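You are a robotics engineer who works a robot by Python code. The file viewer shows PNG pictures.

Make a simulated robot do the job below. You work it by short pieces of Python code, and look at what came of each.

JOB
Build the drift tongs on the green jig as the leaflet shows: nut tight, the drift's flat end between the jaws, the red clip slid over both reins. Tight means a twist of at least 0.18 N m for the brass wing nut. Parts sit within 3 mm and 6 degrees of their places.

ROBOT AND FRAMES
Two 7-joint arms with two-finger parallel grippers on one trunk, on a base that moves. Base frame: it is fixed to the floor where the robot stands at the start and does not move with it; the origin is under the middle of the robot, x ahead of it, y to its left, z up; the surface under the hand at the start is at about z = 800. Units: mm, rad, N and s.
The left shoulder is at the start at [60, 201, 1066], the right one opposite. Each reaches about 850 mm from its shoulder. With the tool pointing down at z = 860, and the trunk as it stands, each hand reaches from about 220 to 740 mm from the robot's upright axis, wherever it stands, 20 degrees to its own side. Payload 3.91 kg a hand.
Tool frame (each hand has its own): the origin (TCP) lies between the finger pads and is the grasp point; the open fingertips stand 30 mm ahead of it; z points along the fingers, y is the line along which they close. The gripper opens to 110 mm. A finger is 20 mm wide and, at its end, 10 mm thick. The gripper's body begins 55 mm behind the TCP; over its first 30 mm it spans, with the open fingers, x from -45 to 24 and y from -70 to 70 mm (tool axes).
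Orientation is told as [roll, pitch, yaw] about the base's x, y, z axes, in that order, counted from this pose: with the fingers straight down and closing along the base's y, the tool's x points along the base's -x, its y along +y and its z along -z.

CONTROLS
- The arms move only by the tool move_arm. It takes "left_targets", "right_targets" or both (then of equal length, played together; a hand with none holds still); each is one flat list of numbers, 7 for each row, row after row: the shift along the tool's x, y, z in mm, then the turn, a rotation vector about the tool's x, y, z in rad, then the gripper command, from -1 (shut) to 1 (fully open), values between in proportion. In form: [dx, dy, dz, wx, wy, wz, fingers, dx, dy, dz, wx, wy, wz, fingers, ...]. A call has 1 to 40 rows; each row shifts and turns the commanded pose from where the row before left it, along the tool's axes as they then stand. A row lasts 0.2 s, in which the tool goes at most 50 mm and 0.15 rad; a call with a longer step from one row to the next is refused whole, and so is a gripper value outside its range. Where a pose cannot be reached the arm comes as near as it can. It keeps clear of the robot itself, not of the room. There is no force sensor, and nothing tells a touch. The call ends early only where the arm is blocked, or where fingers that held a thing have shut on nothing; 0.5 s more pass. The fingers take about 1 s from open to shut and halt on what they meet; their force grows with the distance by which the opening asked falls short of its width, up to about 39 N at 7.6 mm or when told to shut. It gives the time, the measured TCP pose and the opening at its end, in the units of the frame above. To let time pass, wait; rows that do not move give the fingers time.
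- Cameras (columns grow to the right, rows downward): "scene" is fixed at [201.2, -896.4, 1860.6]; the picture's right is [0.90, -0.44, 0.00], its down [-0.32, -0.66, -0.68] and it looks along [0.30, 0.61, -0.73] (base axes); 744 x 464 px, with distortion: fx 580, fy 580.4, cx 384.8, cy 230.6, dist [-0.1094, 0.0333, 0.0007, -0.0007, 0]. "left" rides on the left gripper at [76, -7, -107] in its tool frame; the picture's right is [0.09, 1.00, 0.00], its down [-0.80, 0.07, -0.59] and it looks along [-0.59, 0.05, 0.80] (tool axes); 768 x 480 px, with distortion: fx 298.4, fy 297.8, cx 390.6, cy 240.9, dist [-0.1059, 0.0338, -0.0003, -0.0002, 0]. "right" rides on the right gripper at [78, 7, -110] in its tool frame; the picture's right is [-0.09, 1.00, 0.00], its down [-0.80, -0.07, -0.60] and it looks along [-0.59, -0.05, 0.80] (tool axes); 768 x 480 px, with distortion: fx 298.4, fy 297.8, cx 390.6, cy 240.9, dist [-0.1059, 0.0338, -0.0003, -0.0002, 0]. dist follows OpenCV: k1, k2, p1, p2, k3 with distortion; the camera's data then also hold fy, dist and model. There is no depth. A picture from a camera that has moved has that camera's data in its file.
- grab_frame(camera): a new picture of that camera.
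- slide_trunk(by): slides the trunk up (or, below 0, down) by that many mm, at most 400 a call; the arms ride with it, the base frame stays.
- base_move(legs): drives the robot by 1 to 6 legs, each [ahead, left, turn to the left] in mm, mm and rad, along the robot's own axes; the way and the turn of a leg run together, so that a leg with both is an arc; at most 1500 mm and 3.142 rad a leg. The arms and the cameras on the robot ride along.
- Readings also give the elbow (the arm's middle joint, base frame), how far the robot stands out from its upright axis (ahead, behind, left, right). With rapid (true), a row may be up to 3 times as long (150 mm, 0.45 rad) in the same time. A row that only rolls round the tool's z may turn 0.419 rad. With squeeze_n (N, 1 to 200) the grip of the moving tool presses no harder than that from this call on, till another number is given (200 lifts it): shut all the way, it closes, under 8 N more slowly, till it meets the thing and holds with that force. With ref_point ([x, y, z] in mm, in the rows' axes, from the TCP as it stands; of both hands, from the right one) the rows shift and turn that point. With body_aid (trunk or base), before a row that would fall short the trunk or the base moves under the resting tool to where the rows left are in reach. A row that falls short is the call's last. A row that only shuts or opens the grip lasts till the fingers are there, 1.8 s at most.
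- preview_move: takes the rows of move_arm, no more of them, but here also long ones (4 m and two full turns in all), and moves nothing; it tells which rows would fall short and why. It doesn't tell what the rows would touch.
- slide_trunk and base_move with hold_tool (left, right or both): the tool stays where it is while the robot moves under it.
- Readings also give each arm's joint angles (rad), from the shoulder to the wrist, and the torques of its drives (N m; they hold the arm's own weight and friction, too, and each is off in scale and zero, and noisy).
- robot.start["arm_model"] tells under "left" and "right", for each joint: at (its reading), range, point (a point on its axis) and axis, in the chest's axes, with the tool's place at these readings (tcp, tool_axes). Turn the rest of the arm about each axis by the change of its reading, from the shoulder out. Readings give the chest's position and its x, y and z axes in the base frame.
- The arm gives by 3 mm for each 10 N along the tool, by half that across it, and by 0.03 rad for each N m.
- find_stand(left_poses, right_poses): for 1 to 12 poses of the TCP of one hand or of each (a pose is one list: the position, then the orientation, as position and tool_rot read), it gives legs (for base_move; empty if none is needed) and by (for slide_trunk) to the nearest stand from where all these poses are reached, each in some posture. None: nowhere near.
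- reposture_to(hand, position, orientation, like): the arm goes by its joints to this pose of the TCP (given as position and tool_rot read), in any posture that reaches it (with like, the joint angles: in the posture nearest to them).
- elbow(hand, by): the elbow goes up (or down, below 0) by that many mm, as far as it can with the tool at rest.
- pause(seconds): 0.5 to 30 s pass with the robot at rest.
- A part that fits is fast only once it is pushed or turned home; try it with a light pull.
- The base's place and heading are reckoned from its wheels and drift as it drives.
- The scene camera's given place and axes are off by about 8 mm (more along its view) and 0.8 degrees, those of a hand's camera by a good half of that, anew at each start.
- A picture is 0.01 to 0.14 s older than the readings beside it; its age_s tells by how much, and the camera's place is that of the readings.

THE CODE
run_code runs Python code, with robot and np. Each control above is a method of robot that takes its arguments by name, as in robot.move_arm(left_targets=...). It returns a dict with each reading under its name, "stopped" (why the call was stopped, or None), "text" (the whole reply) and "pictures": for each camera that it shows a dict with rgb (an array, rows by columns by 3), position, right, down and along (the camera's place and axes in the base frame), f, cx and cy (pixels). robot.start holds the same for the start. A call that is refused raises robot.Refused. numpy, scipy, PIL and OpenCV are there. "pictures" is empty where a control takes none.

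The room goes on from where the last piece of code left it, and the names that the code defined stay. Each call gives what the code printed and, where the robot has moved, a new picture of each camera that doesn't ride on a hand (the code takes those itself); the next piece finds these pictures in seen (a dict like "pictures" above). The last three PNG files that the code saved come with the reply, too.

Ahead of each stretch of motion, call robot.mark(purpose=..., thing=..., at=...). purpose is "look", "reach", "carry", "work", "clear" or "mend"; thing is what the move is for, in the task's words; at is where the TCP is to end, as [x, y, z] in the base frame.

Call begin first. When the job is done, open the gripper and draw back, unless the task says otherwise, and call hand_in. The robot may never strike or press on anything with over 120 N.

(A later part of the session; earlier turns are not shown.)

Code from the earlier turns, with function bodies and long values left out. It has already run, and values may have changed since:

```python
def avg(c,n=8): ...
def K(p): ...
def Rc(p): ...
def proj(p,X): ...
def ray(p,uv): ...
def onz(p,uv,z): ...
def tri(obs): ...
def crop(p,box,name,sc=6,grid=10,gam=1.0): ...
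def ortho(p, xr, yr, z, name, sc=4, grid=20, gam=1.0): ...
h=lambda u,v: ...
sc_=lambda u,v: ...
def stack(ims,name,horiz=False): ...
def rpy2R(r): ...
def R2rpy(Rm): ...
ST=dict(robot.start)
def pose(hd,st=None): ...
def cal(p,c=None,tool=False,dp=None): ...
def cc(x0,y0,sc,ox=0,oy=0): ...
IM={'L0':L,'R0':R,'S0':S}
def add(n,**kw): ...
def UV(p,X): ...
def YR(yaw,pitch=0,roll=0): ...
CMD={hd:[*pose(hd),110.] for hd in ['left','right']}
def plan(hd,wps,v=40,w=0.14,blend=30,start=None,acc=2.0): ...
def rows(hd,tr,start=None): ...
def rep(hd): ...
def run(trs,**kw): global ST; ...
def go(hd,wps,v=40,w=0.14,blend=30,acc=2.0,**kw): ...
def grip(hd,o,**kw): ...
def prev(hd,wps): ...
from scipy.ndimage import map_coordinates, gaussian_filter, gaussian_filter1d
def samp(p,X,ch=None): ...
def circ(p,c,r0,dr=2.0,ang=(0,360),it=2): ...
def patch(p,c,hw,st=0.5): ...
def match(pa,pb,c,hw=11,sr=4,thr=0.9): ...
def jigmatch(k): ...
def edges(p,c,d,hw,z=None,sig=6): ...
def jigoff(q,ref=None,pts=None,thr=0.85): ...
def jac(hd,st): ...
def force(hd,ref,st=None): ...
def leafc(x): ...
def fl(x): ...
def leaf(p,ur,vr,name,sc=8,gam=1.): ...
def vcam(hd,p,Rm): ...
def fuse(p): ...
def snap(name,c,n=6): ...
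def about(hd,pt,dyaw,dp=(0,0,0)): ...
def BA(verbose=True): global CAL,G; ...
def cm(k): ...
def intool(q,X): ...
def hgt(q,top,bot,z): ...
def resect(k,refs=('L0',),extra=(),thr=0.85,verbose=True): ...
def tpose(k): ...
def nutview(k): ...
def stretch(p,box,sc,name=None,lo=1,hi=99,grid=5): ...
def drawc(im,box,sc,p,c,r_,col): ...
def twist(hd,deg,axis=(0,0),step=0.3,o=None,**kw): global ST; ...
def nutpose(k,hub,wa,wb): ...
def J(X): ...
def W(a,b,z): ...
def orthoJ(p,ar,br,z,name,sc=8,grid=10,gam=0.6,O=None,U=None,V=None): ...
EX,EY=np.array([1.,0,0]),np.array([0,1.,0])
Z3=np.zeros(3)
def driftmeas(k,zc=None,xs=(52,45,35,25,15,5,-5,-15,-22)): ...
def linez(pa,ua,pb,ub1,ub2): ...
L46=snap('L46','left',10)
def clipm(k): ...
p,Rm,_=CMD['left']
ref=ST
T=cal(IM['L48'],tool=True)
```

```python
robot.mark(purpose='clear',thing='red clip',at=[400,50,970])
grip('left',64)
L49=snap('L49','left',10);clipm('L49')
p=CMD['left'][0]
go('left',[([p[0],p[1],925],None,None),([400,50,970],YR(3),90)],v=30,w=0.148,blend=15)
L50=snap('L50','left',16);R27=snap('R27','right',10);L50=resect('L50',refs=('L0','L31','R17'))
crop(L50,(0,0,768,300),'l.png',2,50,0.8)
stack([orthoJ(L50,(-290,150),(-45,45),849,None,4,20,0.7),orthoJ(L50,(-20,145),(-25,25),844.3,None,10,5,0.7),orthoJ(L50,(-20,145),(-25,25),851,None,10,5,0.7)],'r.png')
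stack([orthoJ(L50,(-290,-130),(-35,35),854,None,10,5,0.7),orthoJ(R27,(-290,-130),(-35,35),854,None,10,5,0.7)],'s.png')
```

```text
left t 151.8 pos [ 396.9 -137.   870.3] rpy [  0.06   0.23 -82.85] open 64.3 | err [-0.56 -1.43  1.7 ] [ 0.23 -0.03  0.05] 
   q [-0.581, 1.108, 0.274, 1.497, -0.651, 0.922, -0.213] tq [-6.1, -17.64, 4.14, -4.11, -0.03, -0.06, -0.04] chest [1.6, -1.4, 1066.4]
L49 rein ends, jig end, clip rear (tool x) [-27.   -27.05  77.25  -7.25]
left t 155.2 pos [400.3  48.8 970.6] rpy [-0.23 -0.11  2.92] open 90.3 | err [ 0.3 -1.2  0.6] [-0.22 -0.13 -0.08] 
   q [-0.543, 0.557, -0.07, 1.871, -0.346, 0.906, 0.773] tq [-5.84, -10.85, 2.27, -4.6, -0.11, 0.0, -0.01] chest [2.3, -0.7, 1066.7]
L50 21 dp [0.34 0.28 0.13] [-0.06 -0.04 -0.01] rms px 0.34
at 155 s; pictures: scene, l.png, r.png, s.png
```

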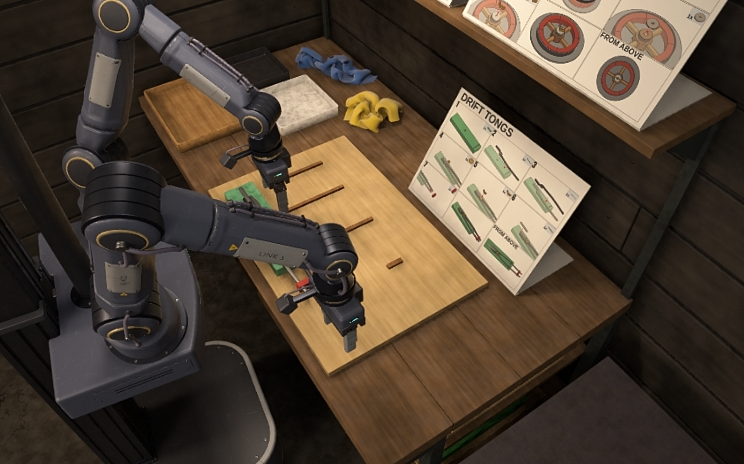

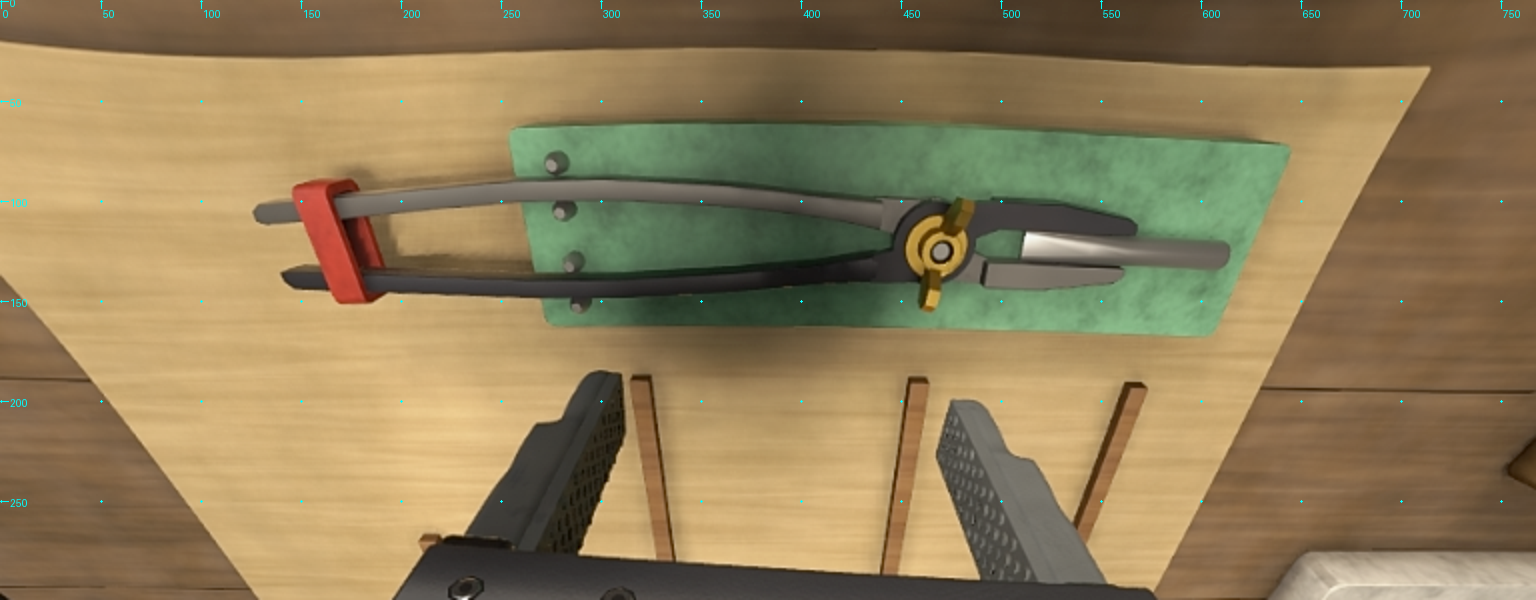

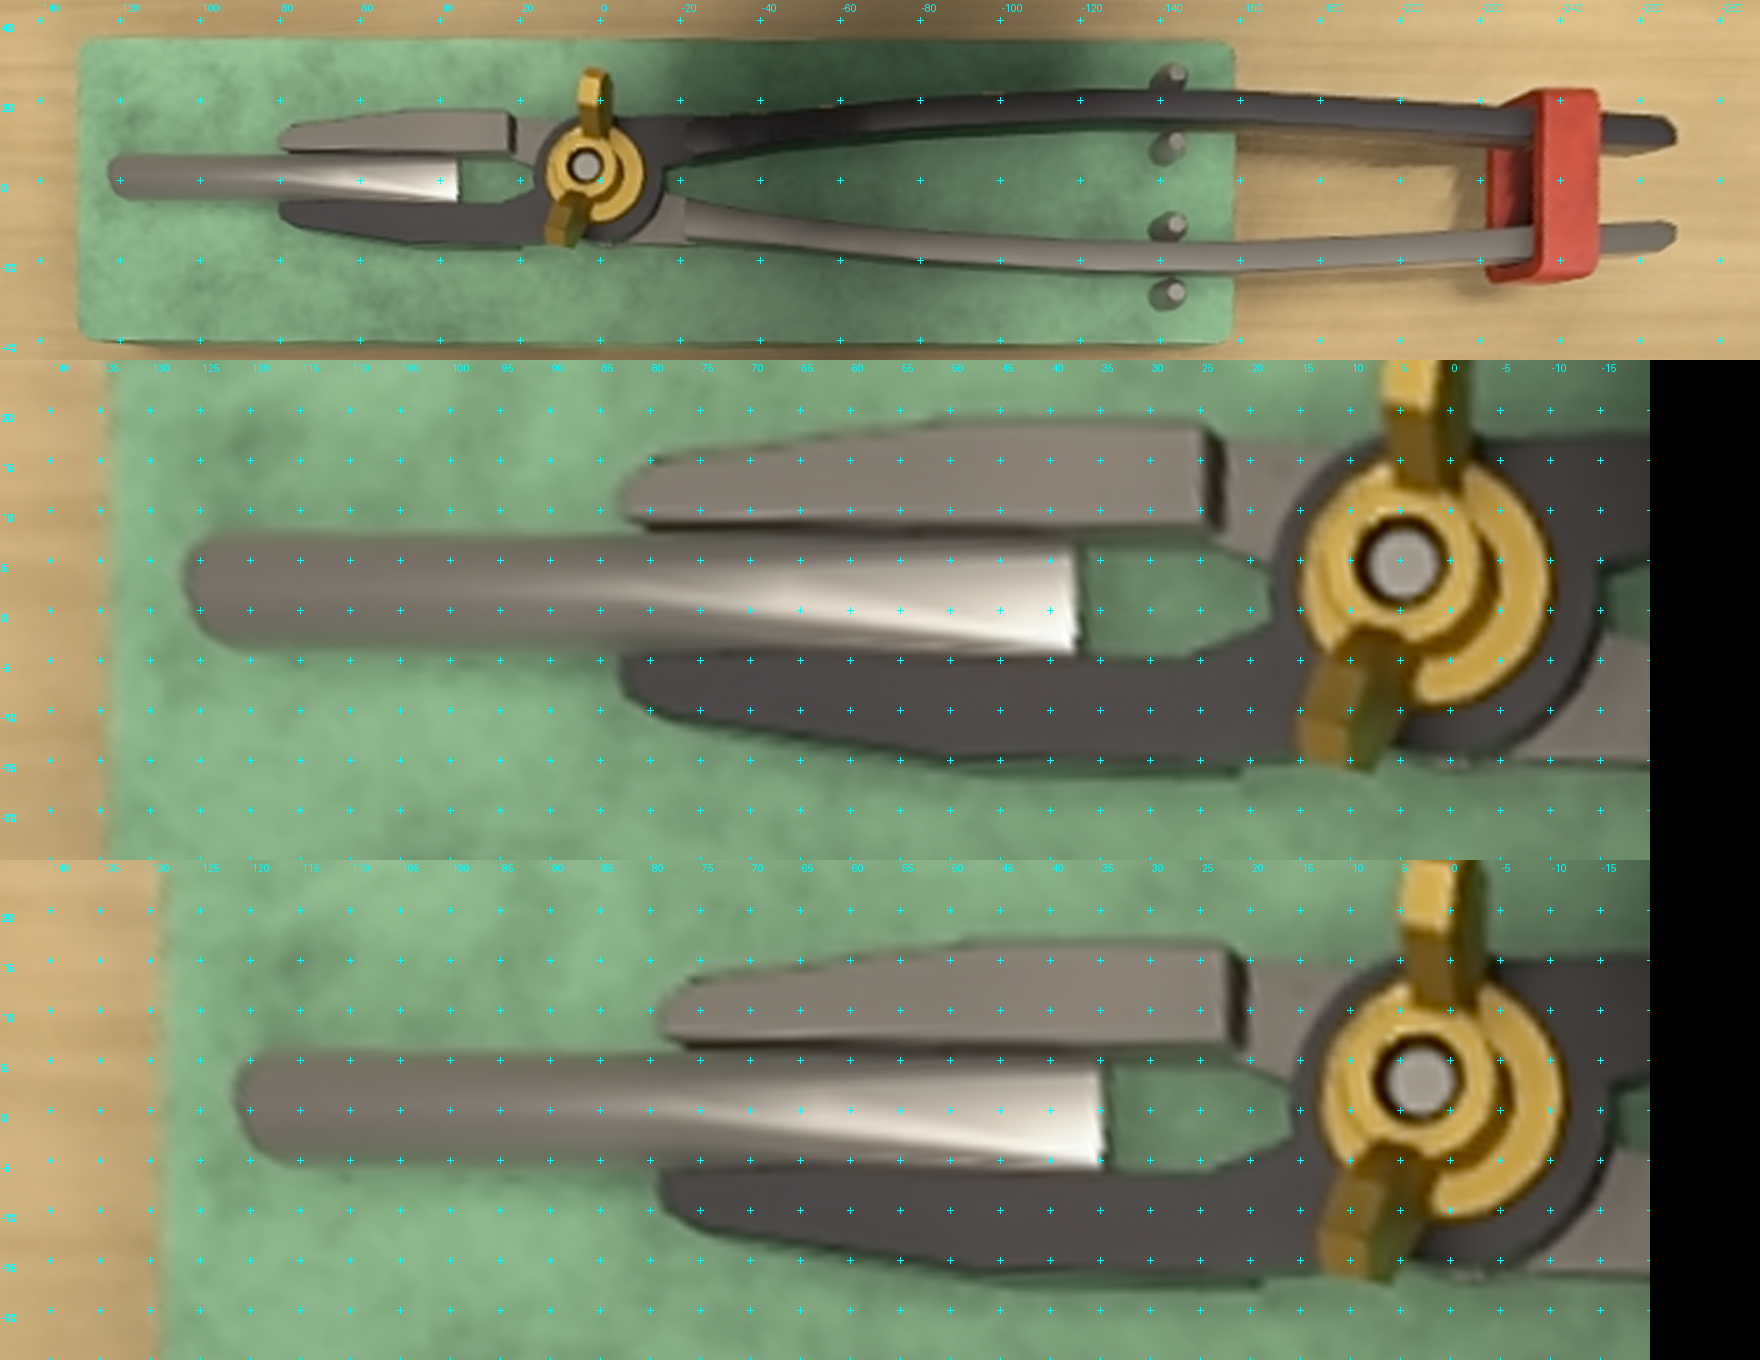

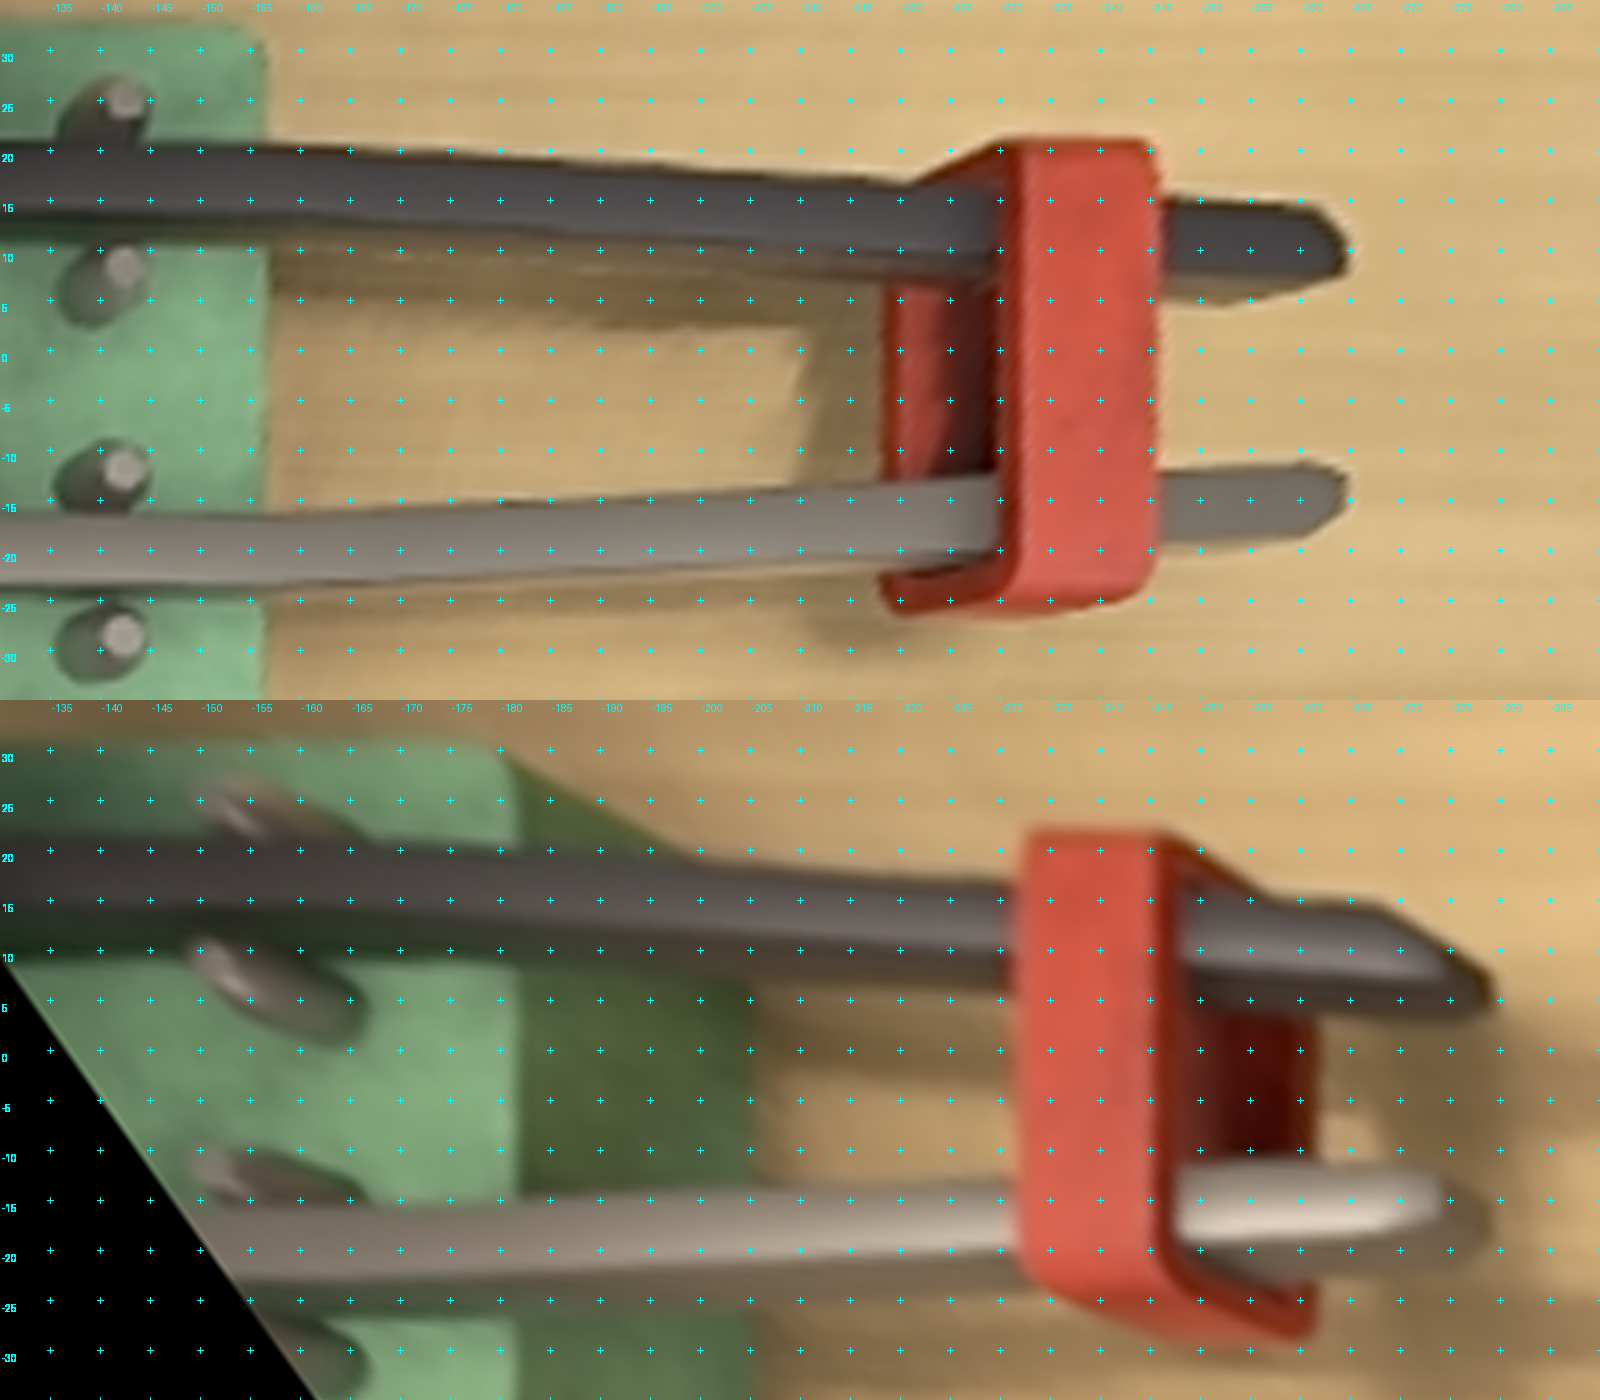

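Request:
hand_in()

```text
Handed in.
```

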